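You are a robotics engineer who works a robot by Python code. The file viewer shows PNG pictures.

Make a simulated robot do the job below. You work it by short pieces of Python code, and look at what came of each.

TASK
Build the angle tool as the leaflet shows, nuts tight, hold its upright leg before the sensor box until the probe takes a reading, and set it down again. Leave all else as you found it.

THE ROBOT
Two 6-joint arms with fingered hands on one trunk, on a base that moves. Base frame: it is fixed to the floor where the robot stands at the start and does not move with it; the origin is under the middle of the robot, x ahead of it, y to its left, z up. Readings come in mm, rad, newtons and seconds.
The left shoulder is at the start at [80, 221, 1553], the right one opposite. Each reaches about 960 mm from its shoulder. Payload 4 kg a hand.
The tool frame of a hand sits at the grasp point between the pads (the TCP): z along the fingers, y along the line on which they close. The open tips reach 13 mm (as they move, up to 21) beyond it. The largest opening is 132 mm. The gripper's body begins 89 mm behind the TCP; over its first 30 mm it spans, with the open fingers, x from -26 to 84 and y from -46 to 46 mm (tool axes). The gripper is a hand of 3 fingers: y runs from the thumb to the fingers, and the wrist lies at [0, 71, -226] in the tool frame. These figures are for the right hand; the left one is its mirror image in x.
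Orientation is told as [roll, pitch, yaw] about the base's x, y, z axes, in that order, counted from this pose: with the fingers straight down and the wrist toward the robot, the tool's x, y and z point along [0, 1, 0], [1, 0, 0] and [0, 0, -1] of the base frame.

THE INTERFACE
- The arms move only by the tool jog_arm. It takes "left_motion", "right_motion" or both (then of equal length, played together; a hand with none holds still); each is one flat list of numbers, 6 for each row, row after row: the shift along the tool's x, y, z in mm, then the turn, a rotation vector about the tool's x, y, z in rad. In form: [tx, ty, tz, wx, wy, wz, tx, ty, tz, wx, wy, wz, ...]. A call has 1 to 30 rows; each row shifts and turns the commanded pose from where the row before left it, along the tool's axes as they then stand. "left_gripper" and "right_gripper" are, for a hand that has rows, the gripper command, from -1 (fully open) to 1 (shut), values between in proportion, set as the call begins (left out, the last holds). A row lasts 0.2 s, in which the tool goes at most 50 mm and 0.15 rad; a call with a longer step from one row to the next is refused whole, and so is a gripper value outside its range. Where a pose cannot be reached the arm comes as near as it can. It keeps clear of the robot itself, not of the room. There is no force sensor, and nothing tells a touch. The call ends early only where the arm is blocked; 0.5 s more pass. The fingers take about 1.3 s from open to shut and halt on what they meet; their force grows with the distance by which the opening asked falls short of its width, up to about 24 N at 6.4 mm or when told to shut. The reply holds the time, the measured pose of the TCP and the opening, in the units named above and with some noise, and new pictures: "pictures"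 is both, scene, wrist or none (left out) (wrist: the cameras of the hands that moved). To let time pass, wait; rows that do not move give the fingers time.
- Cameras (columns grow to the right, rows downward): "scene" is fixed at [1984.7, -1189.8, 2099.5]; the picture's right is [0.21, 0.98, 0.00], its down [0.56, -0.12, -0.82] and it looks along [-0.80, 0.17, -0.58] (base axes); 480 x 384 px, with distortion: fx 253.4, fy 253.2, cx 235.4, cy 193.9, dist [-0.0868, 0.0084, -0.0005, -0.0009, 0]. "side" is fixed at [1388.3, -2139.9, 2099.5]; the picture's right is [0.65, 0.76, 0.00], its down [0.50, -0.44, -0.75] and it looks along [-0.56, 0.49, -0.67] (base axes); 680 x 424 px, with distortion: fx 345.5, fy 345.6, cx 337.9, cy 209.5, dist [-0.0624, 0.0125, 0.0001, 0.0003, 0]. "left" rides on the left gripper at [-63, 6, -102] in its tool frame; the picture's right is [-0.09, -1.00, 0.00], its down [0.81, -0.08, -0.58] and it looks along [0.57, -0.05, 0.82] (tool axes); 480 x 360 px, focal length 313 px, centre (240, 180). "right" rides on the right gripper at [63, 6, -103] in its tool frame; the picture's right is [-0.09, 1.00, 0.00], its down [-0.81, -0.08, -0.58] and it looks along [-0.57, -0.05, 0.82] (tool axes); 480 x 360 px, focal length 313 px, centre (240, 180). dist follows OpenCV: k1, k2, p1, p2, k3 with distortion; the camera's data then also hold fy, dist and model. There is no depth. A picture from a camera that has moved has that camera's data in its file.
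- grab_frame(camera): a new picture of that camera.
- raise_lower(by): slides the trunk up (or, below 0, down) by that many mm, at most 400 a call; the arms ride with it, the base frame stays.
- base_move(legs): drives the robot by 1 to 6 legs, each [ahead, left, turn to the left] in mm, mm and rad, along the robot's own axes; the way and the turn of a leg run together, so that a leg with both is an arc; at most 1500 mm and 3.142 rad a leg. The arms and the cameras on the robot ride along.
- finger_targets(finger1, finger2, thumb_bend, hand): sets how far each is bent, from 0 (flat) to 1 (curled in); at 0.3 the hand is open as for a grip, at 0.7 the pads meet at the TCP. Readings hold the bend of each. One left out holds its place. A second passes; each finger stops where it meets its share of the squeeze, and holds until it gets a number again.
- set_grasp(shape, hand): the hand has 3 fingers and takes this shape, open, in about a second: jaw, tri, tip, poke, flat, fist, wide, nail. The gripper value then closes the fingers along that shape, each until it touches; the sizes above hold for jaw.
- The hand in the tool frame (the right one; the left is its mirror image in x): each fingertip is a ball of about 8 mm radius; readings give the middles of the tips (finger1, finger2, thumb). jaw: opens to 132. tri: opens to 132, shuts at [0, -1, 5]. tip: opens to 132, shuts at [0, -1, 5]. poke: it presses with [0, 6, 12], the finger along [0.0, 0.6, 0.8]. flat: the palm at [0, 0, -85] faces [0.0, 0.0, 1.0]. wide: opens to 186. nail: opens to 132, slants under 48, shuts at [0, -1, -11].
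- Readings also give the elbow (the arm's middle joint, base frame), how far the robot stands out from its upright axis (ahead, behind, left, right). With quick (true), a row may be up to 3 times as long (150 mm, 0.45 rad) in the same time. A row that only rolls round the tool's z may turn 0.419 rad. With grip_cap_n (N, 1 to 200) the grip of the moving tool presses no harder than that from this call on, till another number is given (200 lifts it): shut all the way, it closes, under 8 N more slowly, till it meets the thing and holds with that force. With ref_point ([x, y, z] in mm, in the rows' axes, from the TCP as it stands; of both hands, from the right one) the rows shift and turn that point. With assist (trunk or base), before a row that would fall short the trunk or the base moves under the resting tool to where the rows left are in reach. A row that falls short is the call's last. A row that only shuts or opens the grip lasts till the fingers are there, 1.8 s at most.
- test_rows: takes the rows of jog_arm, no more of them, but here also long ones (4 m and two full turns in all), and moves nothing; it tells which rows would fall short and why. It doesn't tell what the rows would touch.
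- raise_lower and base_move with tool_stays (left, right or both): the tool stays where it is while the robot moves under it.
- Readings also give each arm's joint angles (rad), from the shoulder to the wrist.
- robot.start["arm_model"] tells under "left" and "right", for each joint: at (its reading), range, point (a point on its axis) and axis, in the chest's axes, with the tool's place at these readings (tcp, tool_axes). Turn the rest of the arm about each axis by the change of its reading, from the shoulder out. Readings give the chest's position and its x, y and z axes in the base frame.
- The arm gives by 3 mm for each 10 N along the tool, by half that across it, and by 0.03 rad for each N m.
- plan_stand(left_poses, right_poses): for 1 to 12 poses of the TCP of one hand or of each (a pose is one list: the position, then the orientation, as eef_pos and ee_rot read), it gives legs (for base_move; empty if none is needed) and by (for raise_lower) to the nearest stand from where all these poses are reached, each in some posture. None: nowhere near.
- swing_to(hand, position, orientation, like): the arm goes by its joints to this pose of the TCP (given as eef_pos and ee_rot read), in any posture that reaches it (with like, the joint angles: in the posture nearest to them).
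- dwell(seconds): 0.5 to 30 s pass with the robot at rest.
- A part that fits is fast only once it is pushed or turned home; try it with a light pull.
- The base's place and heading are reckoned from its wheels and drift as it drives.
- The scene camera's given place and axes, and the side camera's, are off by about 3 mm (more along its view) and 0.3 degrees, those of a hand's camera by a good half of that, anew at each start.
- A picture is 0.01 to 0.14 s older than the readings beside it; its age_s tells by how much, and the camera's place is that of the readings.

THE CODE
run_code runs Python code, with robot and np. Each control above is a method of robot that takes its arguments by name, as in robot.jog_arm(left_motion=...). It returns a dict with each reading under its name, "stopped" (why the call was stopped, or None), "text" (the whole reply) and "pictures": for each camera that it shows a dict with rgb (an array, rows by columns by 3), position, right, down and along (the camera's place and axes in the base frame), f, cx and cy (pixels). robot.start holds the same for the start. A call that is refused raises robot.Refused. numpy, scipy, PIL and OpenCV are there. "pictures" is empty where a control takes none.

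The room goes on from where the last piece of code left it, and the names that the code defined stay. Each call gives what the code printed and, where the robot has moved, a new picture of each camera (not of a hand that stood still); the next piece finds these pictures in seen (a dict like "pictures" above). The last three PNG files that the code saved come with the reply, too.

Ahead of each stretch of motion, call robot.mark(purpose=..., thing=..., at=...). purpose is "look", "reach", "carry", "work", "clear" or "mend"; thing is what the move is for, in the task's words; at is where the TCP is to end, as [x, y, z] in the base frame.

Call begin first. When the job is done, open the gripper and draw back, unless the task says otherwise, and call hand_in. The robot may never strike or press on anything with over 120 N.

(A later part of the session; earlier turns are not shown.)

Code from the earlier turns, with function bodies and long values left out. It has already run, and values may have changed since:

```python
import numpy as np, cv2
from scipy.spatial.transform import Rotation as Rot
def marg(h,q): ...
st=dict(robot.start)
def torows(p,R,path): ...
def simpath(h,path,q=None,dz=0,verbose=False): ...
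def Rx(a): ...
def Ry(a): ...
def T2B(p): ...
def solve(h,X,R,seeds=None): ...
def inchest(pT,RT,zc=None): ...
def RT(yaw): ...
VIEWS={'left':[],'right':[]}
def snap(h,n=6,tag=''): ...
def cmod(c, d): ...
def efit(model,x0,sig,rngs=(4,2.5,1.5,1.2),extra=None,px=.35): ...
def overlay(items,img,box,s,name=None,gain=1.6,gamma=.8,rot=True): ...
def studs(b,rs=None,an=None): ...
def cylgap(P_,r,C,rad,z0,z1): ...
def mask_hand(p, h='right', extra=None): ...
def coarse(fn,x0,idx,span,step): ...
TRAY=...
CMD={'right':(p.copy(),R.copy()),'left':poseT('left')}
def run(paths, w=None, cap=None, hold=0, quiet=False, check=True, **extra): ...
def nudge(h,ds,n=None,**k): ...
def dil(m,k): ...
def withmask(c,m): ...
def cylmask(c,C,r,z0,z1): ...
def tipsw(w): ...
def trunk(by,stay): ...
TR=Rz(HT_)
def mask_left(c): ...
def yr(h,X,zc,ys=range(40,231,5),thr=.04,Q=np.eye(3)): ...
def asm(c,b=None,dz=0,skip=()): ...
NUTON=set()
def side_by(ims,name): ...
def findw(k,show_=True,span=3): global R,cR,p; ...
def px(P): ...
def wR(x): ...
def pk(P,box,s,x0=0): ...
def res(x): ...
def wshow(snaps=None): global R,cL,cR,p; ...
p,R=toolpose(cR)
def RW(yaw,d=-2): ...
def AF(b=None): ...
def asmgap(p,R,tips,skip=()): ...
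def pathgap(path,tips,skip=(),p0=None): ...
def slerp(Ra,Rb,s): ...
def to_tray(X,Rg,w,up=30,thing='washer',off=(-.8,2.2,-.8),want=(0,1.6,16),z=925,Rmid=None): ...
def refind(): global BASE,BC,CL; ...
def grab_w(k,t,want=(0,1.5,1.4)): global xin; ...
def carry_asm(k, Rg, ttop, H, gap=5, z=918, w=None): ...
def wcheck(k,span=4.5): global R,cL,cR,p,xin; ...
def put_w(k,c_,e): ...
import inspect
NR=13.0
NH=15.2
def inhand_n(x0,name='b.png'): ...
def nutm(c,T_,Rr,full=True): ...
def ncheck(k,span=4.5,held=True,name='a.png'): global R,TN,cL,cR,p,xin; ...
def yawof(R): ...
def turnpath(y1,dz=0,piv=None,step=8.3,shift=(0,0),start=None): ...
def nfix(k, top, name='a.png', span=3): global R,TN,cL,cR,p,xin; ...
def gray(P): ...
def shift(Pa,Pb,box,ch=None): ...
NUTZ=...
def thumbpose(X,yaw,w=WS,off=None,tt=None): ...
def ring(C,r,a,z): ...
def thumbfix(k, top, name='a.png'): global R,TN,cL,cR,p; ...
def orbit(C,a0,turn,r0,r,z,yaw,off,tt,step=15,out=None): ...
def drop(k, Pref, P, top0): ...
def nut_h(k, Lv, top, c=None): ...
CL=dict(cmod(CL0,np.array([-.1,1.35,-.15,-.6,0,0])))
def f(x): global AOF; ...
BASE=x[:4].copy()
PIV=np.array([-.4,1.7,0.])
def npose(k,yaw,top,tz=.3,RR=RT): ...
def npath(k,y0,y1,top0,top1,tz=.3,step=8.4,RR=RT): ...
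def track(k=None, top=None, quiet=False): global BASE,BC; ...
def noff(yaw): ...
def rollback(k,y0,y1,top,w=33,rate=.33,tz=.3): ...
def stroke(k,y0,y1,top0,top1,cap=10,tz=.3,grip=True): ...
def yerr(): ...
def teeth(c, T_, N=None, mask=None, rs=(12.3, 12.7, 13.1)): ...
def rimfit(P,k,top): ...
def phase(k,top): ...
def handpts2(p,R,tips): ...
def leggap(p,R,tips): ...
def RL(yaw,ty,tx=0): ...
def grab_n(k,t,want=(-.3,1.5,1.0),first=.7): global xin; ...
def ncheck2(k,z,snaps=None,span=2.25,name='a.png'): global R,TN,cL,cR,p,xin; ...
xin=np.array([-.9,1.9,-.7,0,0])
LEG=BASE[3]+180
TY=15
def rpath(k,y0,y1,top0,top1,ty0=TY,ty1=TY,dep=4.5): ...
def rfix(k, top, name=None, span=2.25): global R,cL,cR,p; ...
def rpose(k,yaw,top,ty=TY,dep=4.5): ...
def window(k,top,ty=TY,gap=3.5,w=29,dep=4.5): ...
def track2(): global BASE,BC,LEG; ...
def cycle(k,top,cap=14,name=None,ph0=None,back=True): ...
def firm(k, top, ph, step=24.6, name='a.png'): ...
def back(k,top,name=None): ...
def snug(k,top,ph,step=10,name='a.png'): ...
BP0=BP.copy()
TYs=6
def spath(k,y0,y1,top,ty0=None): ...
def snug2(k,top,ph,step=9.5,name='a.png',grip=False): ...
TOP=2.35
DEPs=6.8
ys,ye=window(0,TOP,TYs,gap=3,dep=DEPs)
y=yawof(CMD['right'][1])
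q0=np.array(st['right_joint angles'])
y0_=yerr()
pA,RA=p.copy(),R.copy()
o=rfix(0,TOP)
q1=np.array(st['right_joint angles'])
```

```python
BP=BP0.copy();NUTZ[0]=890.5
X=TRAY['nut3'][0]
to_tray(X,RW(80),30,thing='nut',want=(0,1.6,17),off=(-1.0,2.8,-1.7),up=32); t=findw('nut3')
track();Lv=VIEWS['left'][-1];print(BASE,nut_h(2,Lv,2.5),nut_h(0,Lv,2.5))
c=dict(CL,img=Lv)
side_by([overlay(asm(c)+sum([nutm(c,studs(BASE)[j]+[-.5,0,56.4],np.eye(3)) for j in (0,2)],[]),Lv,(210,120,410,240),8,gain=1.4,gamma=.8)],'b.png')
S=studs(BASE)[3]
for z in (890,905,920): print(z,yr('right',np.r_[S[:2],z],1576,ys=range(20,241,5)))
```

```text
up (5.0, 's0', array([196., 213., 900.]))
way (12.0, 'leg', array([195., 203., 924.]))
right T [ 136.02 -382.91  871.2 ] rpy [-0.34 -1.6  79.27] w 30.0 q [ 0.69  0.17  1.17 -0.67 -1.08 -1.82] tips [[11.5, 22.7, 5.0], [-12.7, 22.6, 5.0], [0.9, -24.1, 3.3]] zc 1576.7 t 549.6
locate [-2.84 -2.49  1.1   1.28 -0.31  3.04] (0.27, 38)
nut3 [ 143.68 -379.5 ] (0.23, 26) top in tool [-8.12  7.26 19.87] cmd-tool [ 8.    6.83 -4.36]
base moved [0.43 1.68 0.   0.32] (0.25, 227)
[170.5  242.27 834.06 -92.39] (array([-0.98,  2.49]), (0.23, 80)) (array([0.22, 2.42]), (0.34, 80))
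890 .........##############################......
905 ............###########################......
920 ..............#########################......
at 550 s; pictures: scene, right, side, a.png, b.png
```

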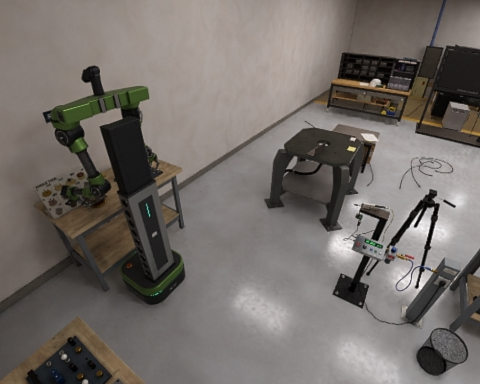

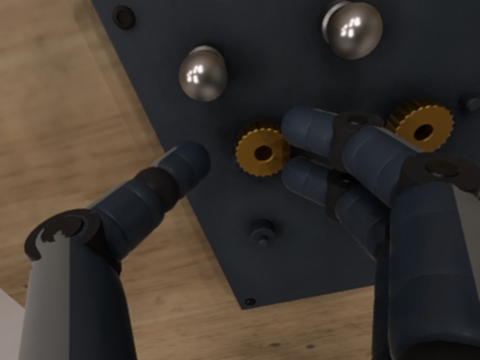

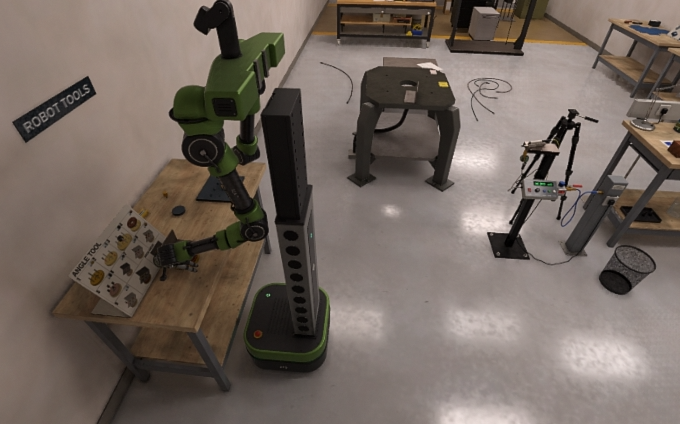

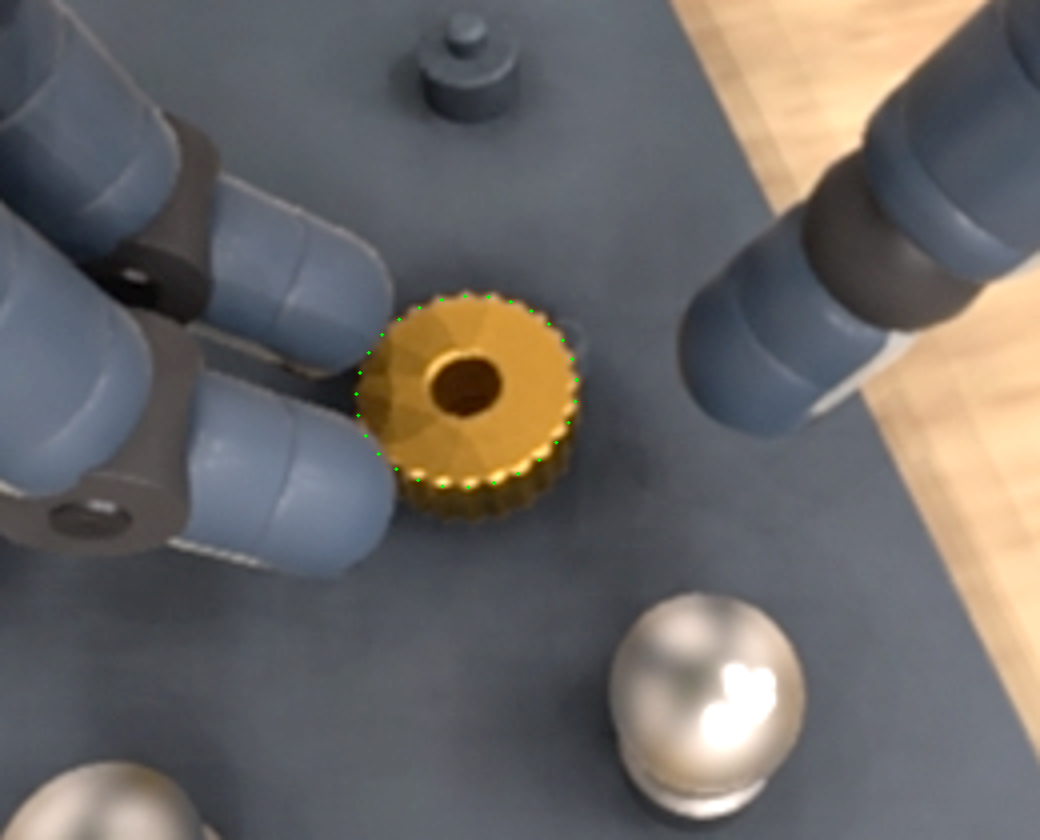

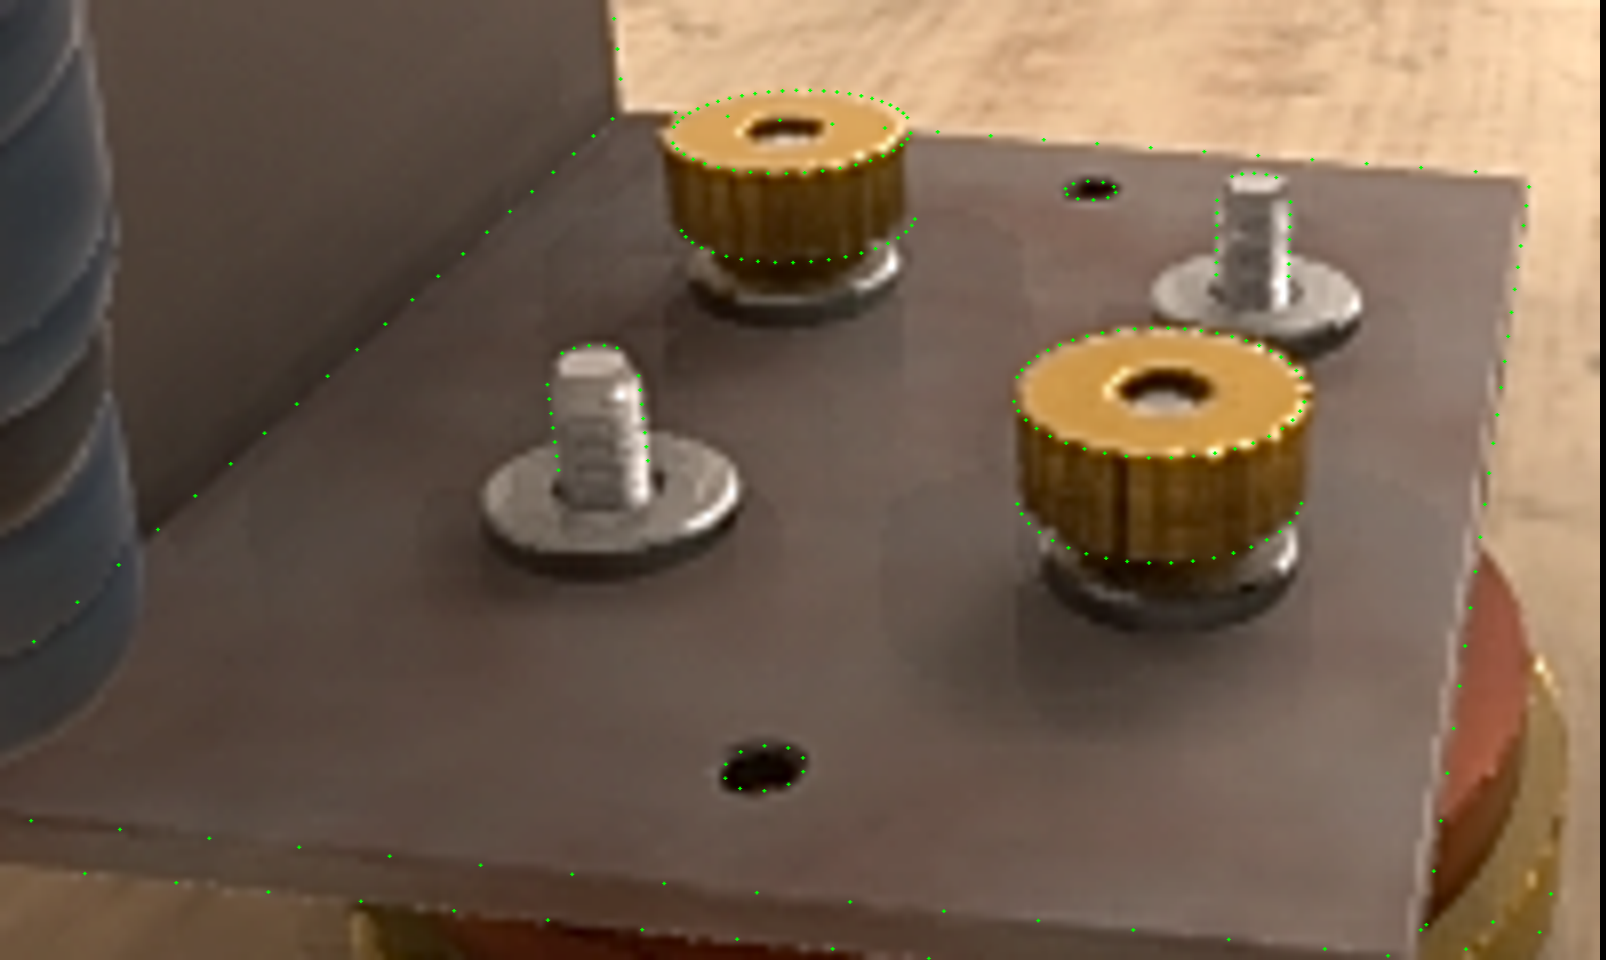

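```python
def grab_n(k,t,want=(-.3,1.5,1.0),first=.95):
    global xin
    want=np.array(want);d=R@(t-want-[0,0,8]);d[:2]*=first;nudge('right',[d*[.7,.7,.05],d*[1,1,.3],d],n=[1,1,1],quiet=True)
    t=findw(k,False);d=R@(t-want);d[:2]*=.8;nudge('right',[d],n=[2],quiet=True);t=findw(k,False)
    assert np.abs(t-want).max()<1.7
    nudge('right',[[0,0,0]],n=[1],w=0,cap=8,hold=1)
    xin=inhand_n([0,1.5,t[2]]);TRAY.pop(k)
RV_BALL=VIEWS['right'][-1]
grab_n('nut3',t,want=(-.3,1.5,1.6))
```

```text
locate [-2.7  -1.34  1.94  0.74 -1.68  4.25] (0.31, 45)
nut3 [ 143.75 -379.52] (0.29, 32) top in tool [ 0.07 -0.44 10.19] cmd-tool [ 6.78  4.79 -5.02]
locate [-2.71 -1.44  1.36  0.82 -0.37  2.06] (0.34, 43)
nut3 [ 143.74 -379.47] (0.45, 32) top in tool [0.28 0.65 2.76] cmd-tool [ 6.19  4.37 -6.2 ]
right T [ 145.3  -378.53  853.9 ] rpy [-0.34 -1.43 79.27] w 18.8 q [ 0.66  0.21  1.07 -0.69 -1.04 -1.76] tips [[12.3, 16.8, 5.2], [-10.9, 15.6, 5.5], [0.2, -16.5, 2.7]] zc 1576.7 t 552.7
top in tool [0.52 1.55 2.09] tilt [-1.76  1.06] (0.33, 37)
at 553 s; pictures: scene, right, side, b.png
```

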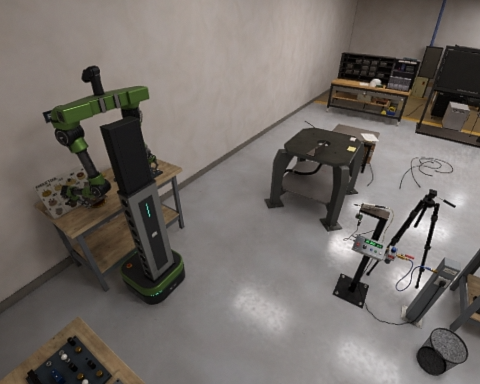

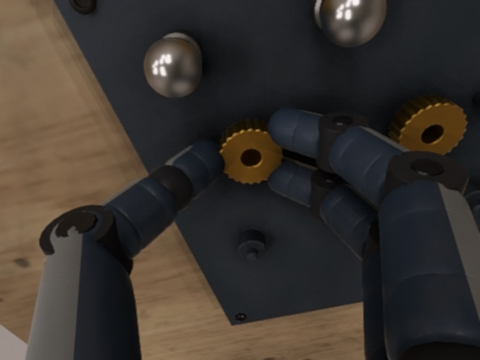

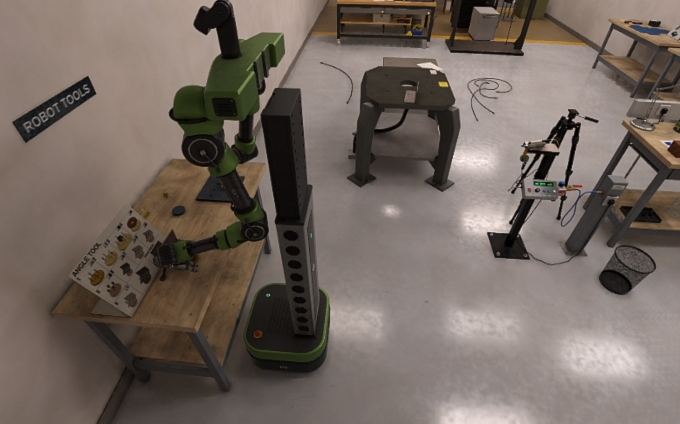

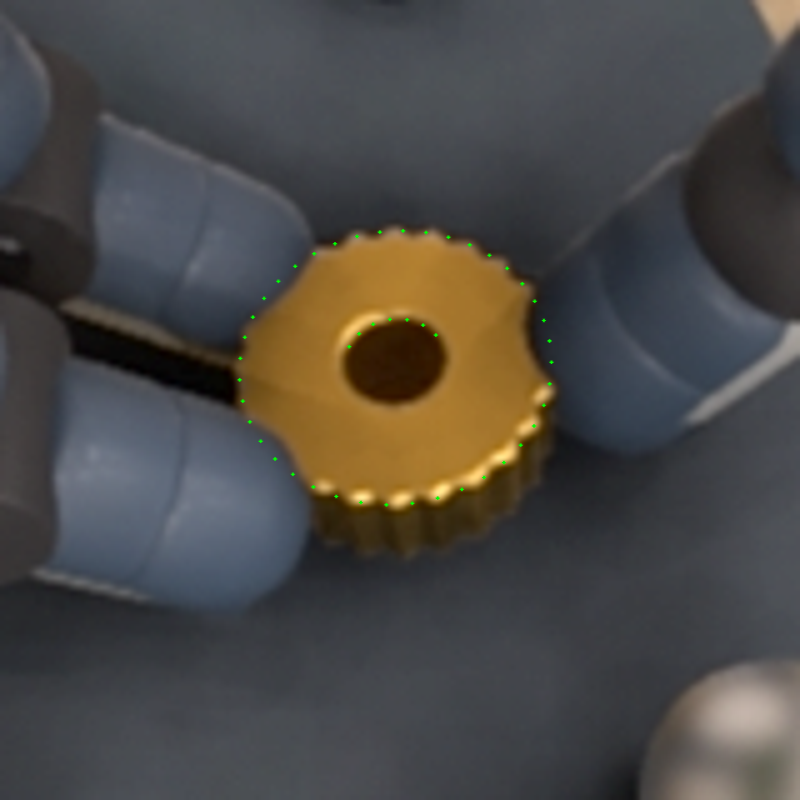

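```python
robot.mark(purpose='carry',thing='nut',at=list(T2B(studs(BASE)[3]+[0,0,70])))
nudge('right',[[0,0,5],[0,0,13],[0,0,30]],n=[1,1,1]); xin=inhand_n(xin[:3])
assert np.abs(xin[3:]).max()<5 and st['right_grip_width']>14.5
COFF=np.array([-2.4,3.4,.8])
carry_asm(3,RW(204),xin[:3],NH,gap=6); track(); e=ncheck(3)
```

```text
right T [ 146.55 -376.96  881.8 ] rpy [-0.23 -1.55 79.32] w 19.0 q [ 0.66  0.17  1.2  -0.66 -1.12 -1.83] tips [[12.3, 16.8, 5.2], [-10.9, 15.6, 5.5], [0.2, -16.5, 2.7]] zc 1576.7 t 553.8
top in tool [0.67 1.41 1.88] tilt [-0.75  0.27] (0.28, 37)
way (21.7, 's0', array([142., 220., 912.]))
right T [144.57 218.32 910.9 ] rpy [   0.17   -2.23 -156.58] w 19.0 q [-0.73 -0.04  1.54 -0.26 -0.89 -2.72] tips [[12.3, 16.8, 5.2], [-11.8, 15.1, 5.2], [0.2, -16.5, 2.7]] zc 1577.1 t 558.7
base moved [-0.16 -1.28  0.    0.  ] (0.26, 218)
locate [-1.31 -2.6   1.85  9.38 -2.25 -0.88] (0.18, 61)
locate [-0.09 -0.14  0.2   1.16  0.39  0.51] (0.23, 206)
in tool [ 0.15  1.58  2.54 -1.61 -0.27] (0.23, 54) 
top - stud top [-1.77  0.91 22.38] bottom - stud top [-1.35  0.98  7.19] cmd-tool [-0.86  4.15 -1.03] {'leg': 39.5, 'plate': 28.9, 's0': 23.9, 's1': 50.3, 's2': 33.0, 's3': 17.1}
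at 559 s; pictures: scene, right, side, b.png, a.png
```

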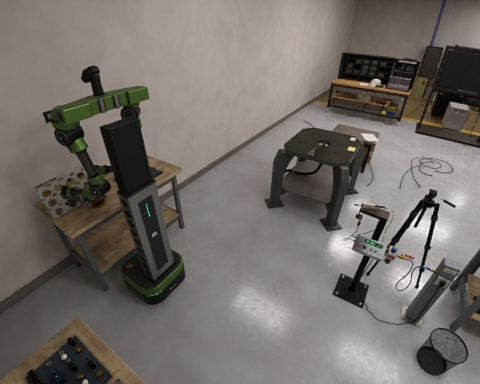

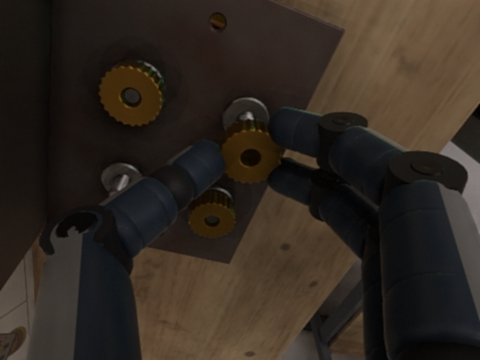

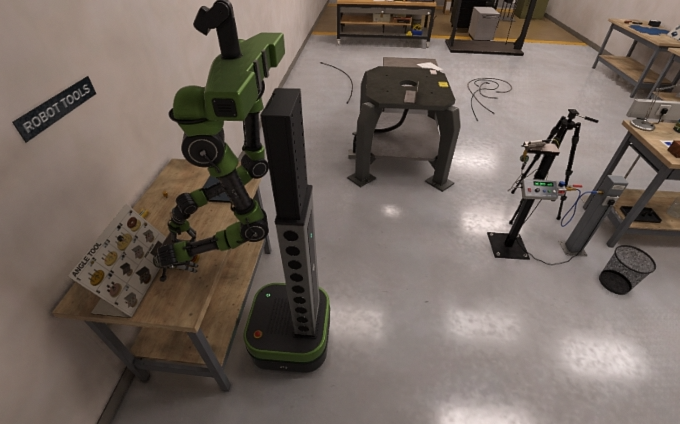

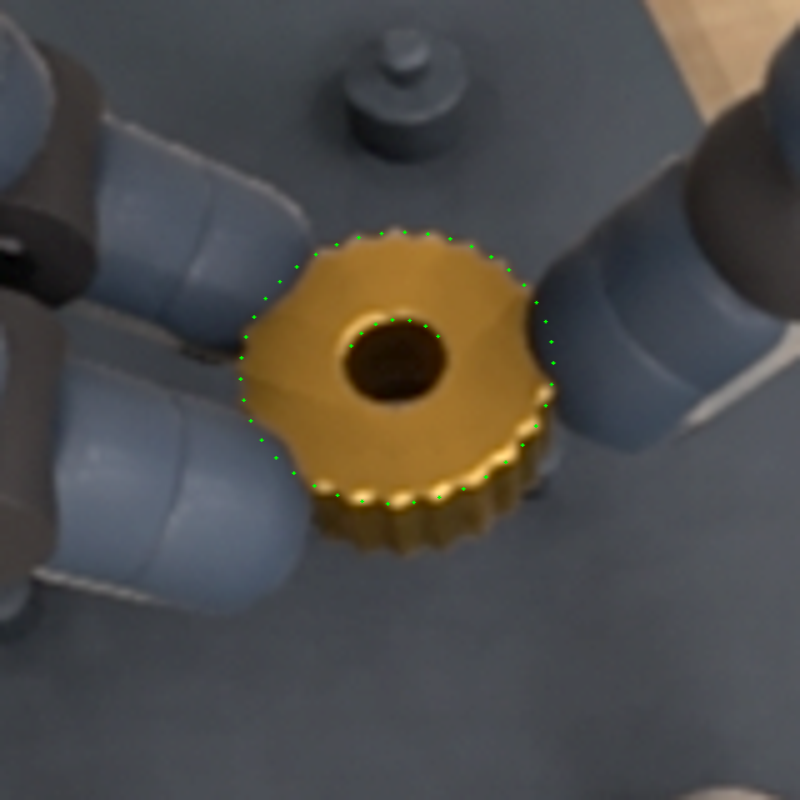

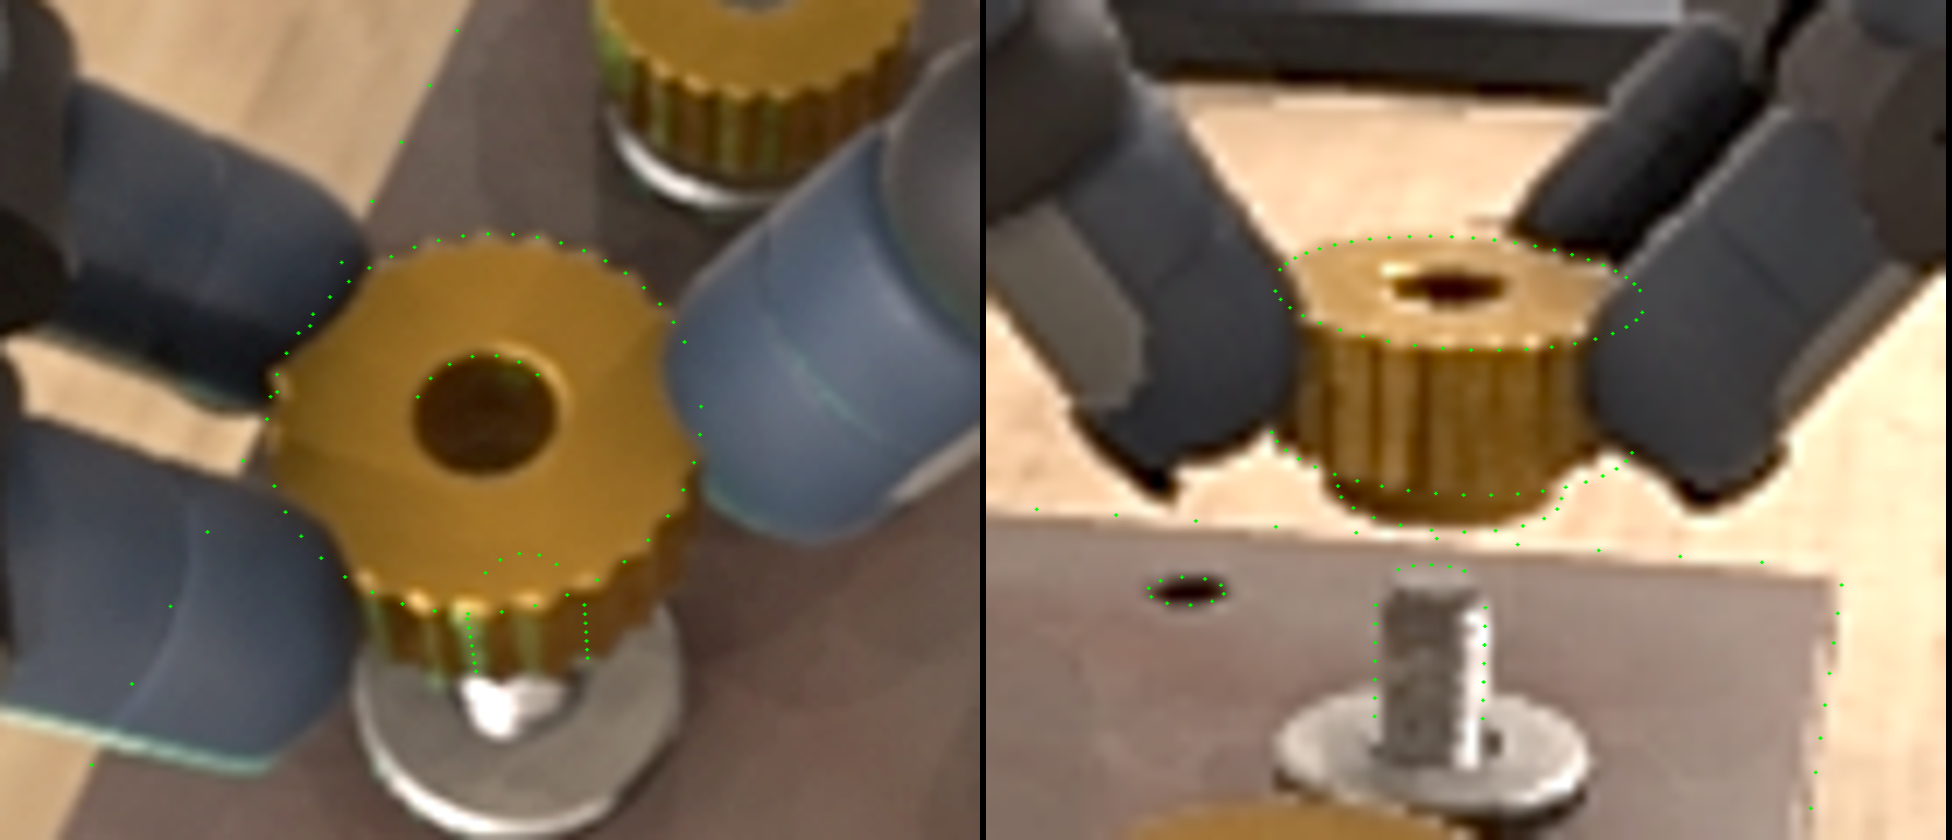

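```python
nudge('right',[[.8,-1.3,-6]],n=[2]); e=ncheck(3,span=2.25)
if np.hypot(*e[:2])<1.2:
    nudge('right',[[-e[0]*.6,-e[1]*.6,-1],[-e[0]*.6,-e[1]*.6,-(9.3+e[2])]],n=[1,4]); e=ncheck(3,span=2.25,name='b.png')
```

```text
right T [145.15 217.62 905.5 ] rpy [   0.17   -2.23 -156.58] w 19.0 q [-0.73 -0.03  1.52 -0.26 -0.87 -2.72] tips [[12.3, 16.8, 5.2], [-11.8, 15.1, 5.2], [0.6, -17.9, 2.5]] zc 1577.1 t 559.5
locate [-0.25 -1.98  2.33  4.11 -0.62  0.14] (0.11, 58)
locate [-0.26 -0.17  0.52  2.07  0.68  0.28] (0.25, 189)
in tool [ 0.25  1.4   2.46 -1.2  -0.99] (0.21, 57) 
top - stud top [-0.25  0.71 17.07] bottom - stud top [0.07 0.97 1.88] cmd-tool [-1.39  3.04 -1.65] {'leg': 36.3, 'plate': 23.6, 's0': 18.7, 's1': 46.2, 's2': 31.6, 's3': 12.9}
right T [145.45 216.49 895.9 ] rpy [   0.17   -2.23 -156.58] w 19.0 q [-0.73 -0.03  1.49 -0.26 -0.84 -2.71] tips [[12.3, 16.8, 5.2], [-11.8, 15.1, 5.2], [0.6, -17.9, 2.5]] zc 1576.3 t 560.8
locate [-0.78 -1.47  1.99  4.89  0.47  1.24] (0.08, 60)
locate [-0.47  0.2   0.54  1.52  0.63  0.65] (0.25, 180)
in tool [ 0.18  1.37  1.92 -0.21 -1.02] (0.21, 59) 
top - stud top [-0.64  0.73  7.62] bottom - stud top [-0.59  1.01 -7.57] cmd-tool [-1.01  2.52 -2.84] {'leg': 36.2, 'plate': 13.6, 's0': 13.9, 's1': 40.8, 's2': 29.3, 's3': 7.9}
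at 561 s; pictures: scene, right, side, a.png, b.png
```

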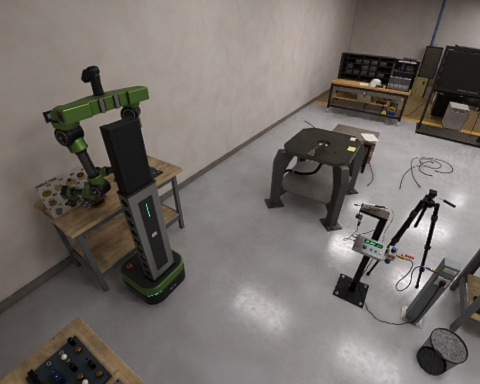

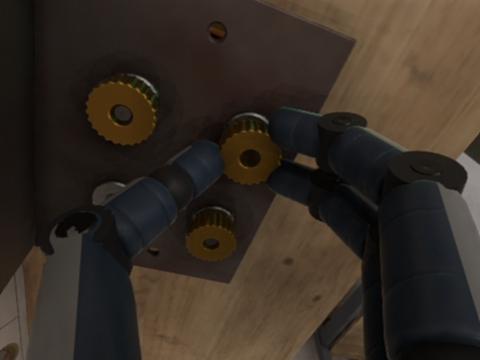

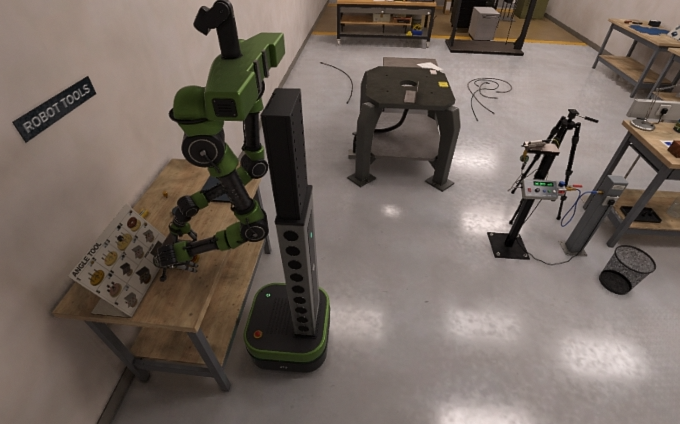

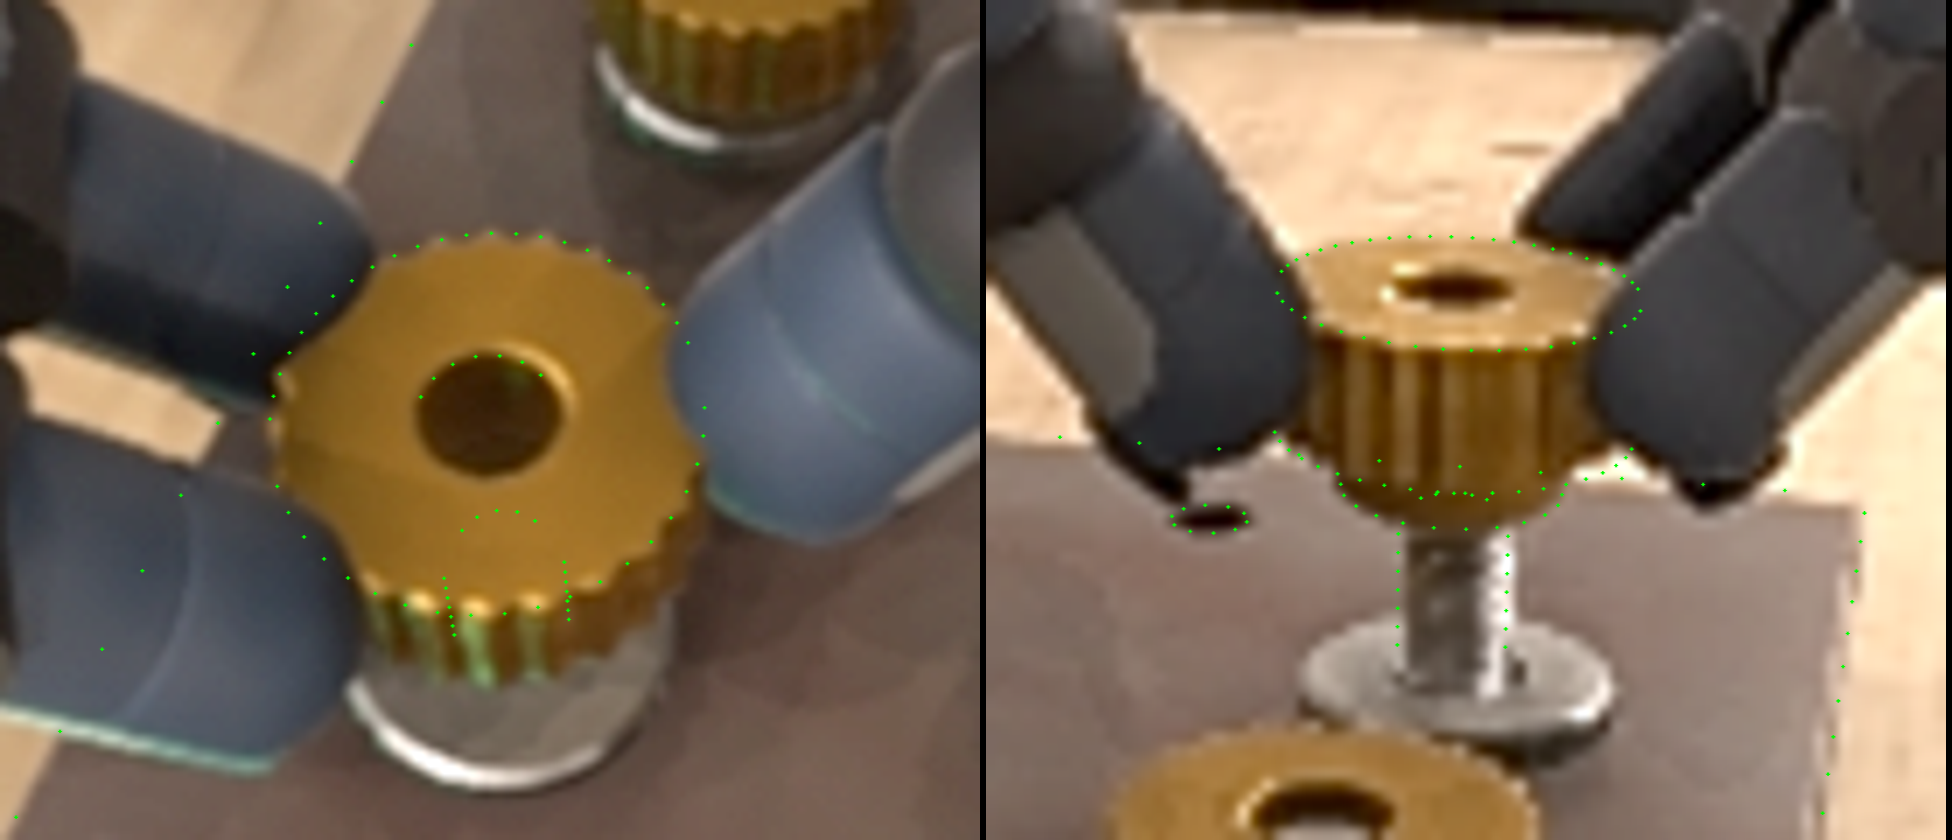

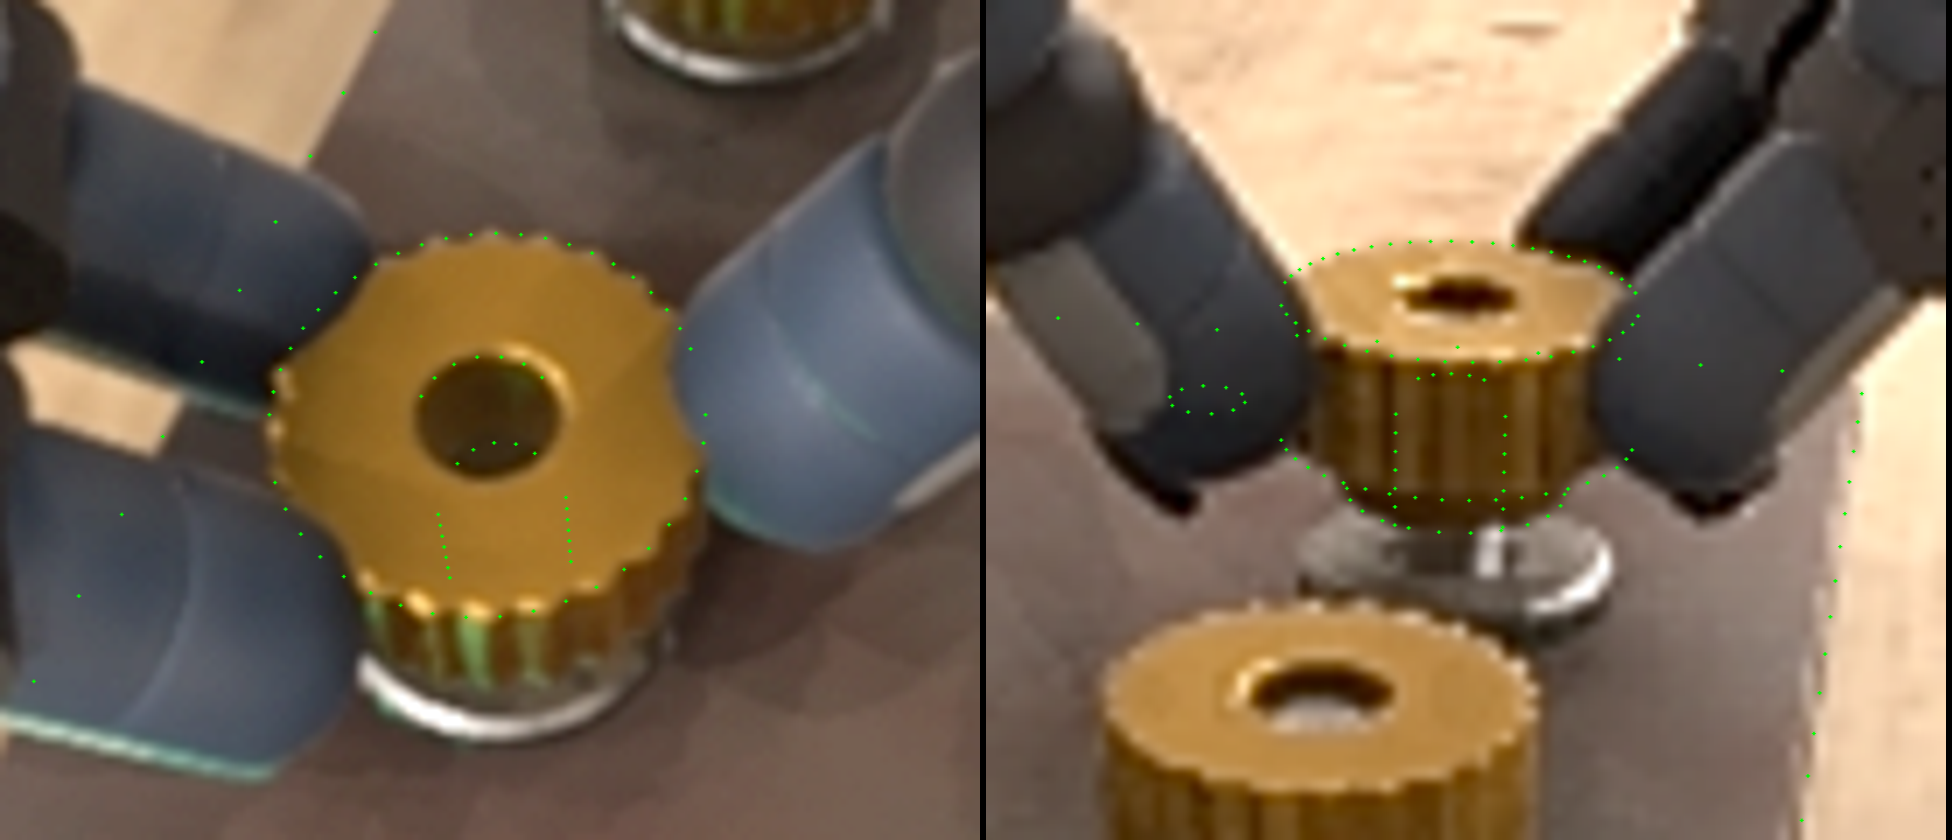

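```python
NUTON.add(3);NUTZ[3]=895.5
NADJ=np.array([.4,.8,-1.5])
path=npath(3,204,-125,7.3,6.2,step=11.5)
ms,q=simpath('right',[(T2B(a),TR@b) for a,b in path]);print([(round(yawof(b)),round(float(m),2)) for (a,b),m in zip(path,ms)],q)
print(robot.test_rows(right_motion=torows(*CMD['right'],path[:30]))['text']);print(st['trunk travel left (down, up)'],st["right joints allow a turn about the tool's z of"])
print(pathgap(path,tipsw(33),skip=(3,)),CMD['right'][0],npose(3,204,7.3)[0])
```

```text
[(193, 0.6), (181, 0.84), (170, 0.9), (159, 0.77), (147, 0.65), (136, 0.53), (125, 0.41), (113, 0.31), (102, 0.22), (91, 0.14), (79, 0.08), (68, 0.03), (57, 0.0), (45, -0.01), (34, -0.01), (22, 0.0), (11, 0.03), (360, 0.08), (348, 0.14), (337, 0.22), (326, 0.31), (314, 0.41), (303, 0.52), (292, 0.64), (280, 0.77), (269, 0.9), (258, 0.86), (246, 0.62), (235, 0.33)] [-0.63 -0.04  0.    1.48  0.3  -0.79  2.67]
right hand would fall short: row 14, 15, 16 (row 14: joint 5 at its end (1 is at the shoulder); short by 2.0 mm and 0.209 rad; another posture of the arm reaches the last pose; with assist the robot looks for a place from which the rows are in reach)
right fingertips at the last pose, as now bent (base frame): [[63.0, -1915.0, 888.0], [87.0, -1913.0, 888.0], [80.0, -1948.0, 890.0]]
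[-829.0, 11.0] [2.443, -0.175]
(0.4, 's0', array([139., 218., 894.])) [142.79 218.11 894.71] [143.06 217.8  894.34]
at 561 s; pictures: scene, side
```

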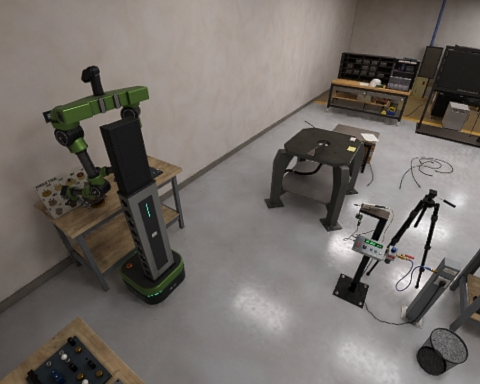

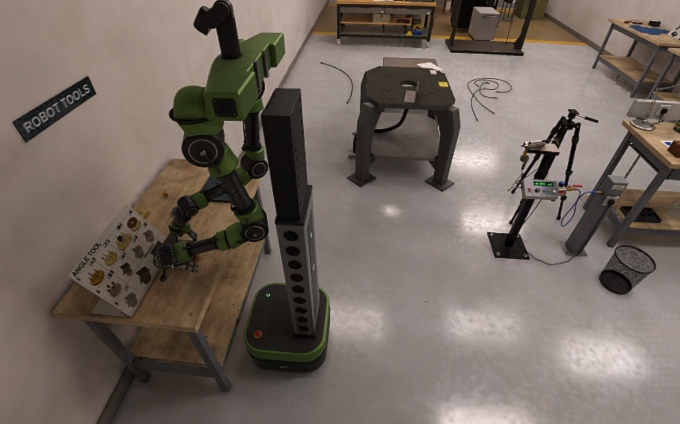

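```python
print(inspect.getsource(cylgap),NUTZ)
for top in (7,2.5):
  for w in (18,27,33):
    o=[]
    for y in range(-120,211,6):
        Rg=RT(y);pg=studs(BASE)[3]+[0,0,54+top]-Rg@(PIV+[0,0,.3]);g=asmgap(pg,Rg,tipsw(w),skip=(3,));k=min(g,key=g.get);o.append((g[k],k,y))
    print(top,w,min(o))
for zc in (1576,1586):
  for lean in ((0,0),(2,0),(3,0),(0,2),(0,-2),(2,-2)):
    o=[]
    for y in range(0,91,10):
        Rg=Ry(np.radians(lean[0]))@Rx(np.radians(lean[1]))@RT(y);pg=studs(BASE)[3]+[0,0,54+7]-Rg@(PIV+[0,0,.3])
        Xc,Rc=inchest(pg+[-1.8,3.4,-1.5],Rg,zc);q=solve('right',Xc,Rc,seeds=[(-.5,-1.9),(.1,-1.9)]);o.append(None if q is None else round(float(marg('right',q)),3))
    print(zc,lean,o)
```

```text
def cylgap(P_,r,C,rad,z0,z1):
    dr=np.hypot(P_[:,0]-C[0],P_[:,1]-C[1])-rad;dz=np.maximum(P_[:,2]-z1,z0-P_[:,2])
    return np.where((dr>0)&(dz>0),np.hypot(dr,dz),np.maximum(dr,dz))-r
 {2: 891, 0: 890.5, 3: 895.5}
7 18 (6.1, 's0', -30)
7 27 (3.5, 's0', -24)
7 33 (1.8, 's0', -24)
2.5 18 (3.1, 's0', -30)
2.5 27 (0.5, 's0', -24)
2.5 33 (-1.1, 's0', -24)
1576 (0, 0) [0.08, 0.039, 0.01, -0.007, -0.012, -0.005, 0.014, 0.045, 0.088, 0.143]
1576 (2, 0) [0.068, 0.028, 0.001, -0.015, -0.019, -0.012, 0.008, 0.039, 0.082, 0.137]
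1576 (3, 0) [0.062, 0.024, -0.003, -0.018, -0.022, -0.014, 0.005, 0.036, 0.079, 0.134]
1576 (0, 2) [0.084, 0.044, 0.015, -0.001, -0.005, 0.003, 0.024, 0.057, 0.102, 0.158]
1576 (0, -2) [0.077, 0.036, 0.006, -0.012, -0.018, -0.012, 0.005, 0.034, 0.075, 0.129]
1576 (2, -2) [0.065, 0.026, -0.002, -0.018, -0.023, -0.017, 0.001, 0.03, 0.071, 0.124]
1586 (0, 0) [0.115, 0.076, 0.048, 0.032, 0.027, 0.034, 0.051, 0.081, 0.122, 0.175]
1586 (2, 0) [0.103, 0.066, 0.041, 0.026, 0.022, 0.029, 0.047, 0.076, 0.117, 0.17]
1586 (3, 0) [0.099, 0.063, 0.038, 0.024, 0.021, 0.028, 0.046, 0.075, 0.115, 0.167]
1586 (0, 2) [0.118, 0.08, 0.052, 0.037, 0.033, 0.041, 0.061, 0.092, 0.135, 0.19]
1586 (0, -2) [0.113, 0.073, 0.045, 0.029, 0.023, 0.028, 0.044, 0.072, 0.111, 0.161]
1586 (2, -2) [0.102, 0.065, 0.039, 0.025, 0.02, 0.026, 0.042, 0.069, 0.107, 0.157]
at 561 s; pictures: none, as the robot has not moved
```

```python
trunk(10,'both')
def recam():
    # left camera against the unmoved assembly
    global CL
    Lv=snap('left',8);m=mask_left(CL)|dil(mask_hand(Lv),1)
    for j in NUTON: m=m|dil(cylmask(CL,np.r_[studs(BASE)[j][:2],NUTZ[j]],NR,-NH,1),4)
    c=withmask(dict(CL,img=Lv),m);it=asm(c);f=lambda d:[(cmod(c,d),X) for _,X in it]
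    d=coarse(f,np.zeros(6),(0,1,2),(4.5,4.5,4.5),(.75,.75,.75));d,sd,q=efit(f,d,(3,3,3,4,4,4),(2.5,1.5,1));print('left cam',d,q);return d
d=recam()
side_by([overlay(asm(dict(cmod(CL,d),img=VIEWS['left'][-1])),VIEWS['left'][-1],(150,60,450,260),6,gain=1.4,gamma=.8)],'a.png')
```

```text
time: 561.5
left T [118.34 367.23 922.5 ] rpy [ 26.93   0.11 179.93] w 131.9 q [ 0.32 -0.34  1.74  0.74 -0.92  2.68] tips [[-11.8, 74.0, 5.2], [11.8, 74.1, 5.1], [0.1, -75.2, 3.1]] zc 1585.0 t 561.5
  cmd-read [-0.91 -0.79  0.2 ]
right T [145.45 216.35 895.6 ] rpy [   0.06   -2.23 -156.58] w 18.7 q [-0.73 -0.02  1.45 -0.27 -0.81 -2.7 ] tips [[12.3, 16.8, 5.2], [-11.8, 15.1, 5.2], [0.6, -17.9, 2.5]] zc 1585.0 t 561.5
  cmd-read [-2.66  1.76 -0.89]
left cam [-1.01  0.08  0.68  2.57  0.92  1.23] (0.23, 175)
at 562 s; pictures: scene, side, a.png
```

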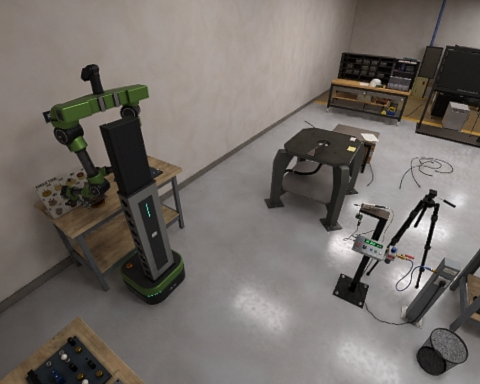

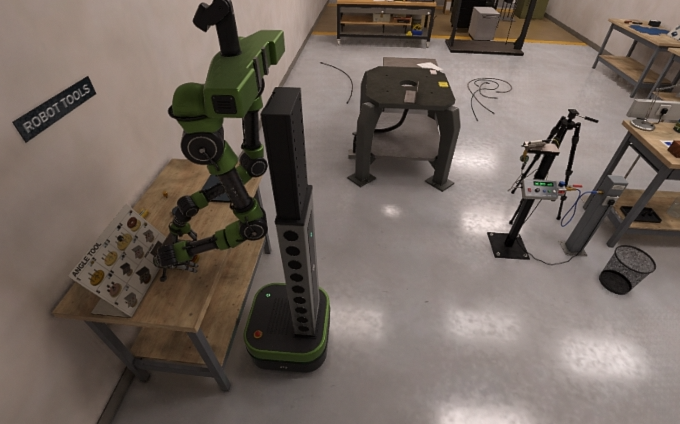

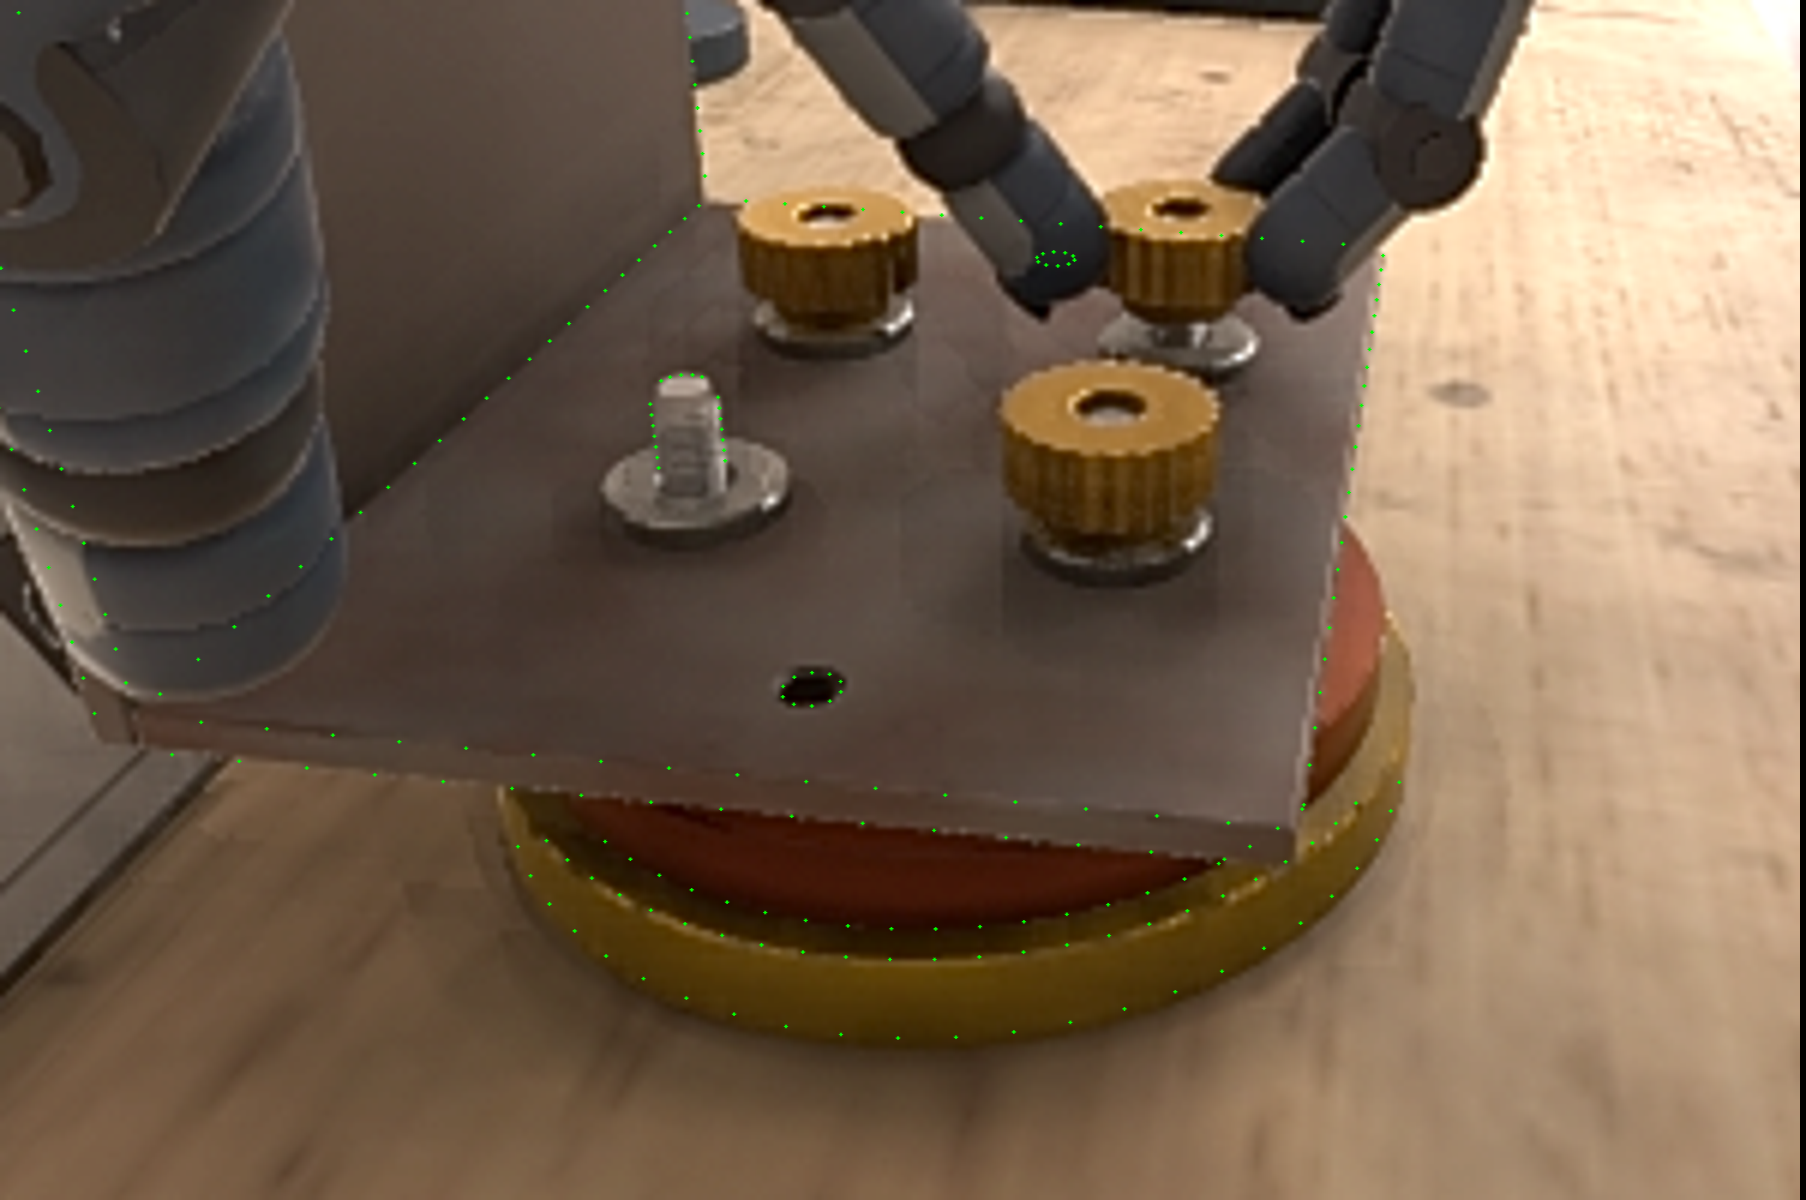

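```python
CL=cmod(CL,d);TZ=1.6
def ffix(k,top,name=None):
    global BP
    B=BP;BP=PIV+[0,0,4.7];o=rfix(k,top,name);BP=B
    g=asmgap(p,R,np.array(st['right_fingertips']),skip=(k,));j=min(g,key=g.get);o['leg']=(j,g[j]);return o
print(ffix(3,7.4))
robot.mark(purpose='work',thing='nut',at=list(T2B(CMD['right'][0])))
path=npath(3,204,-24,7.0,6.3,tz=TZ,step=8.2)
r=robot.test_rows(right_motion=torows(*CMD['right'],path))['text'];print(r);assert 'every row' in r
run({'right':path});print(track2(),ffix(3,6.5,'a.png'))
```

```text
{'nut': array([-0.8,  0.6]), 'piv': array([-0.7,  0.3, -3.3]), 'off': array([-0.9,  2.7, -2. ]), 'bz': array([-3. , -3.4, -1.9]), 'br': array([19.7, 18.3, 19.2]), 'leg': ('plate', 12.8), 'ph': 5.1, 's': 0.73, 'yaw': 203.3}
every row is in reach
right fingertips at the last pose, as now bent (base frame): [[67.0, -1945.0, 890.0], [61.0, -1922.0, 890.0], [96.0, -1922.0, 892.0]]
MARGIN right [0.53, 0.72, 0.89, 0.94, 0.85, 0.75, 0.66, 0.58, 0.49, 0.41, 0.34, 0.28, 0.22, 0.16, 0.12, 0.08, 0.05, 0.03, 0.02, 0.01, 0.01, 0.02, 0.04, 0.07, 0.1, 0.14, 0.19, 0.25]
Traceback (most recent call last):
  File "code236", line 10, in <module>
    run({'right':path});print(track2(),ffix(3,6.5,'a.png'))
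    ~~~^^^^^^^^^^^^^^^^
  File "code57", line 16, in run
    if min(ms)<0.02: print('MARGIN',h,[float(m) for m in ms]);raise Exception('reach')
                                                              ^^^^^^^^^^^^^^^^^^^^^^^^
Exception: reach
at 562 s; pictures: scene, side
```

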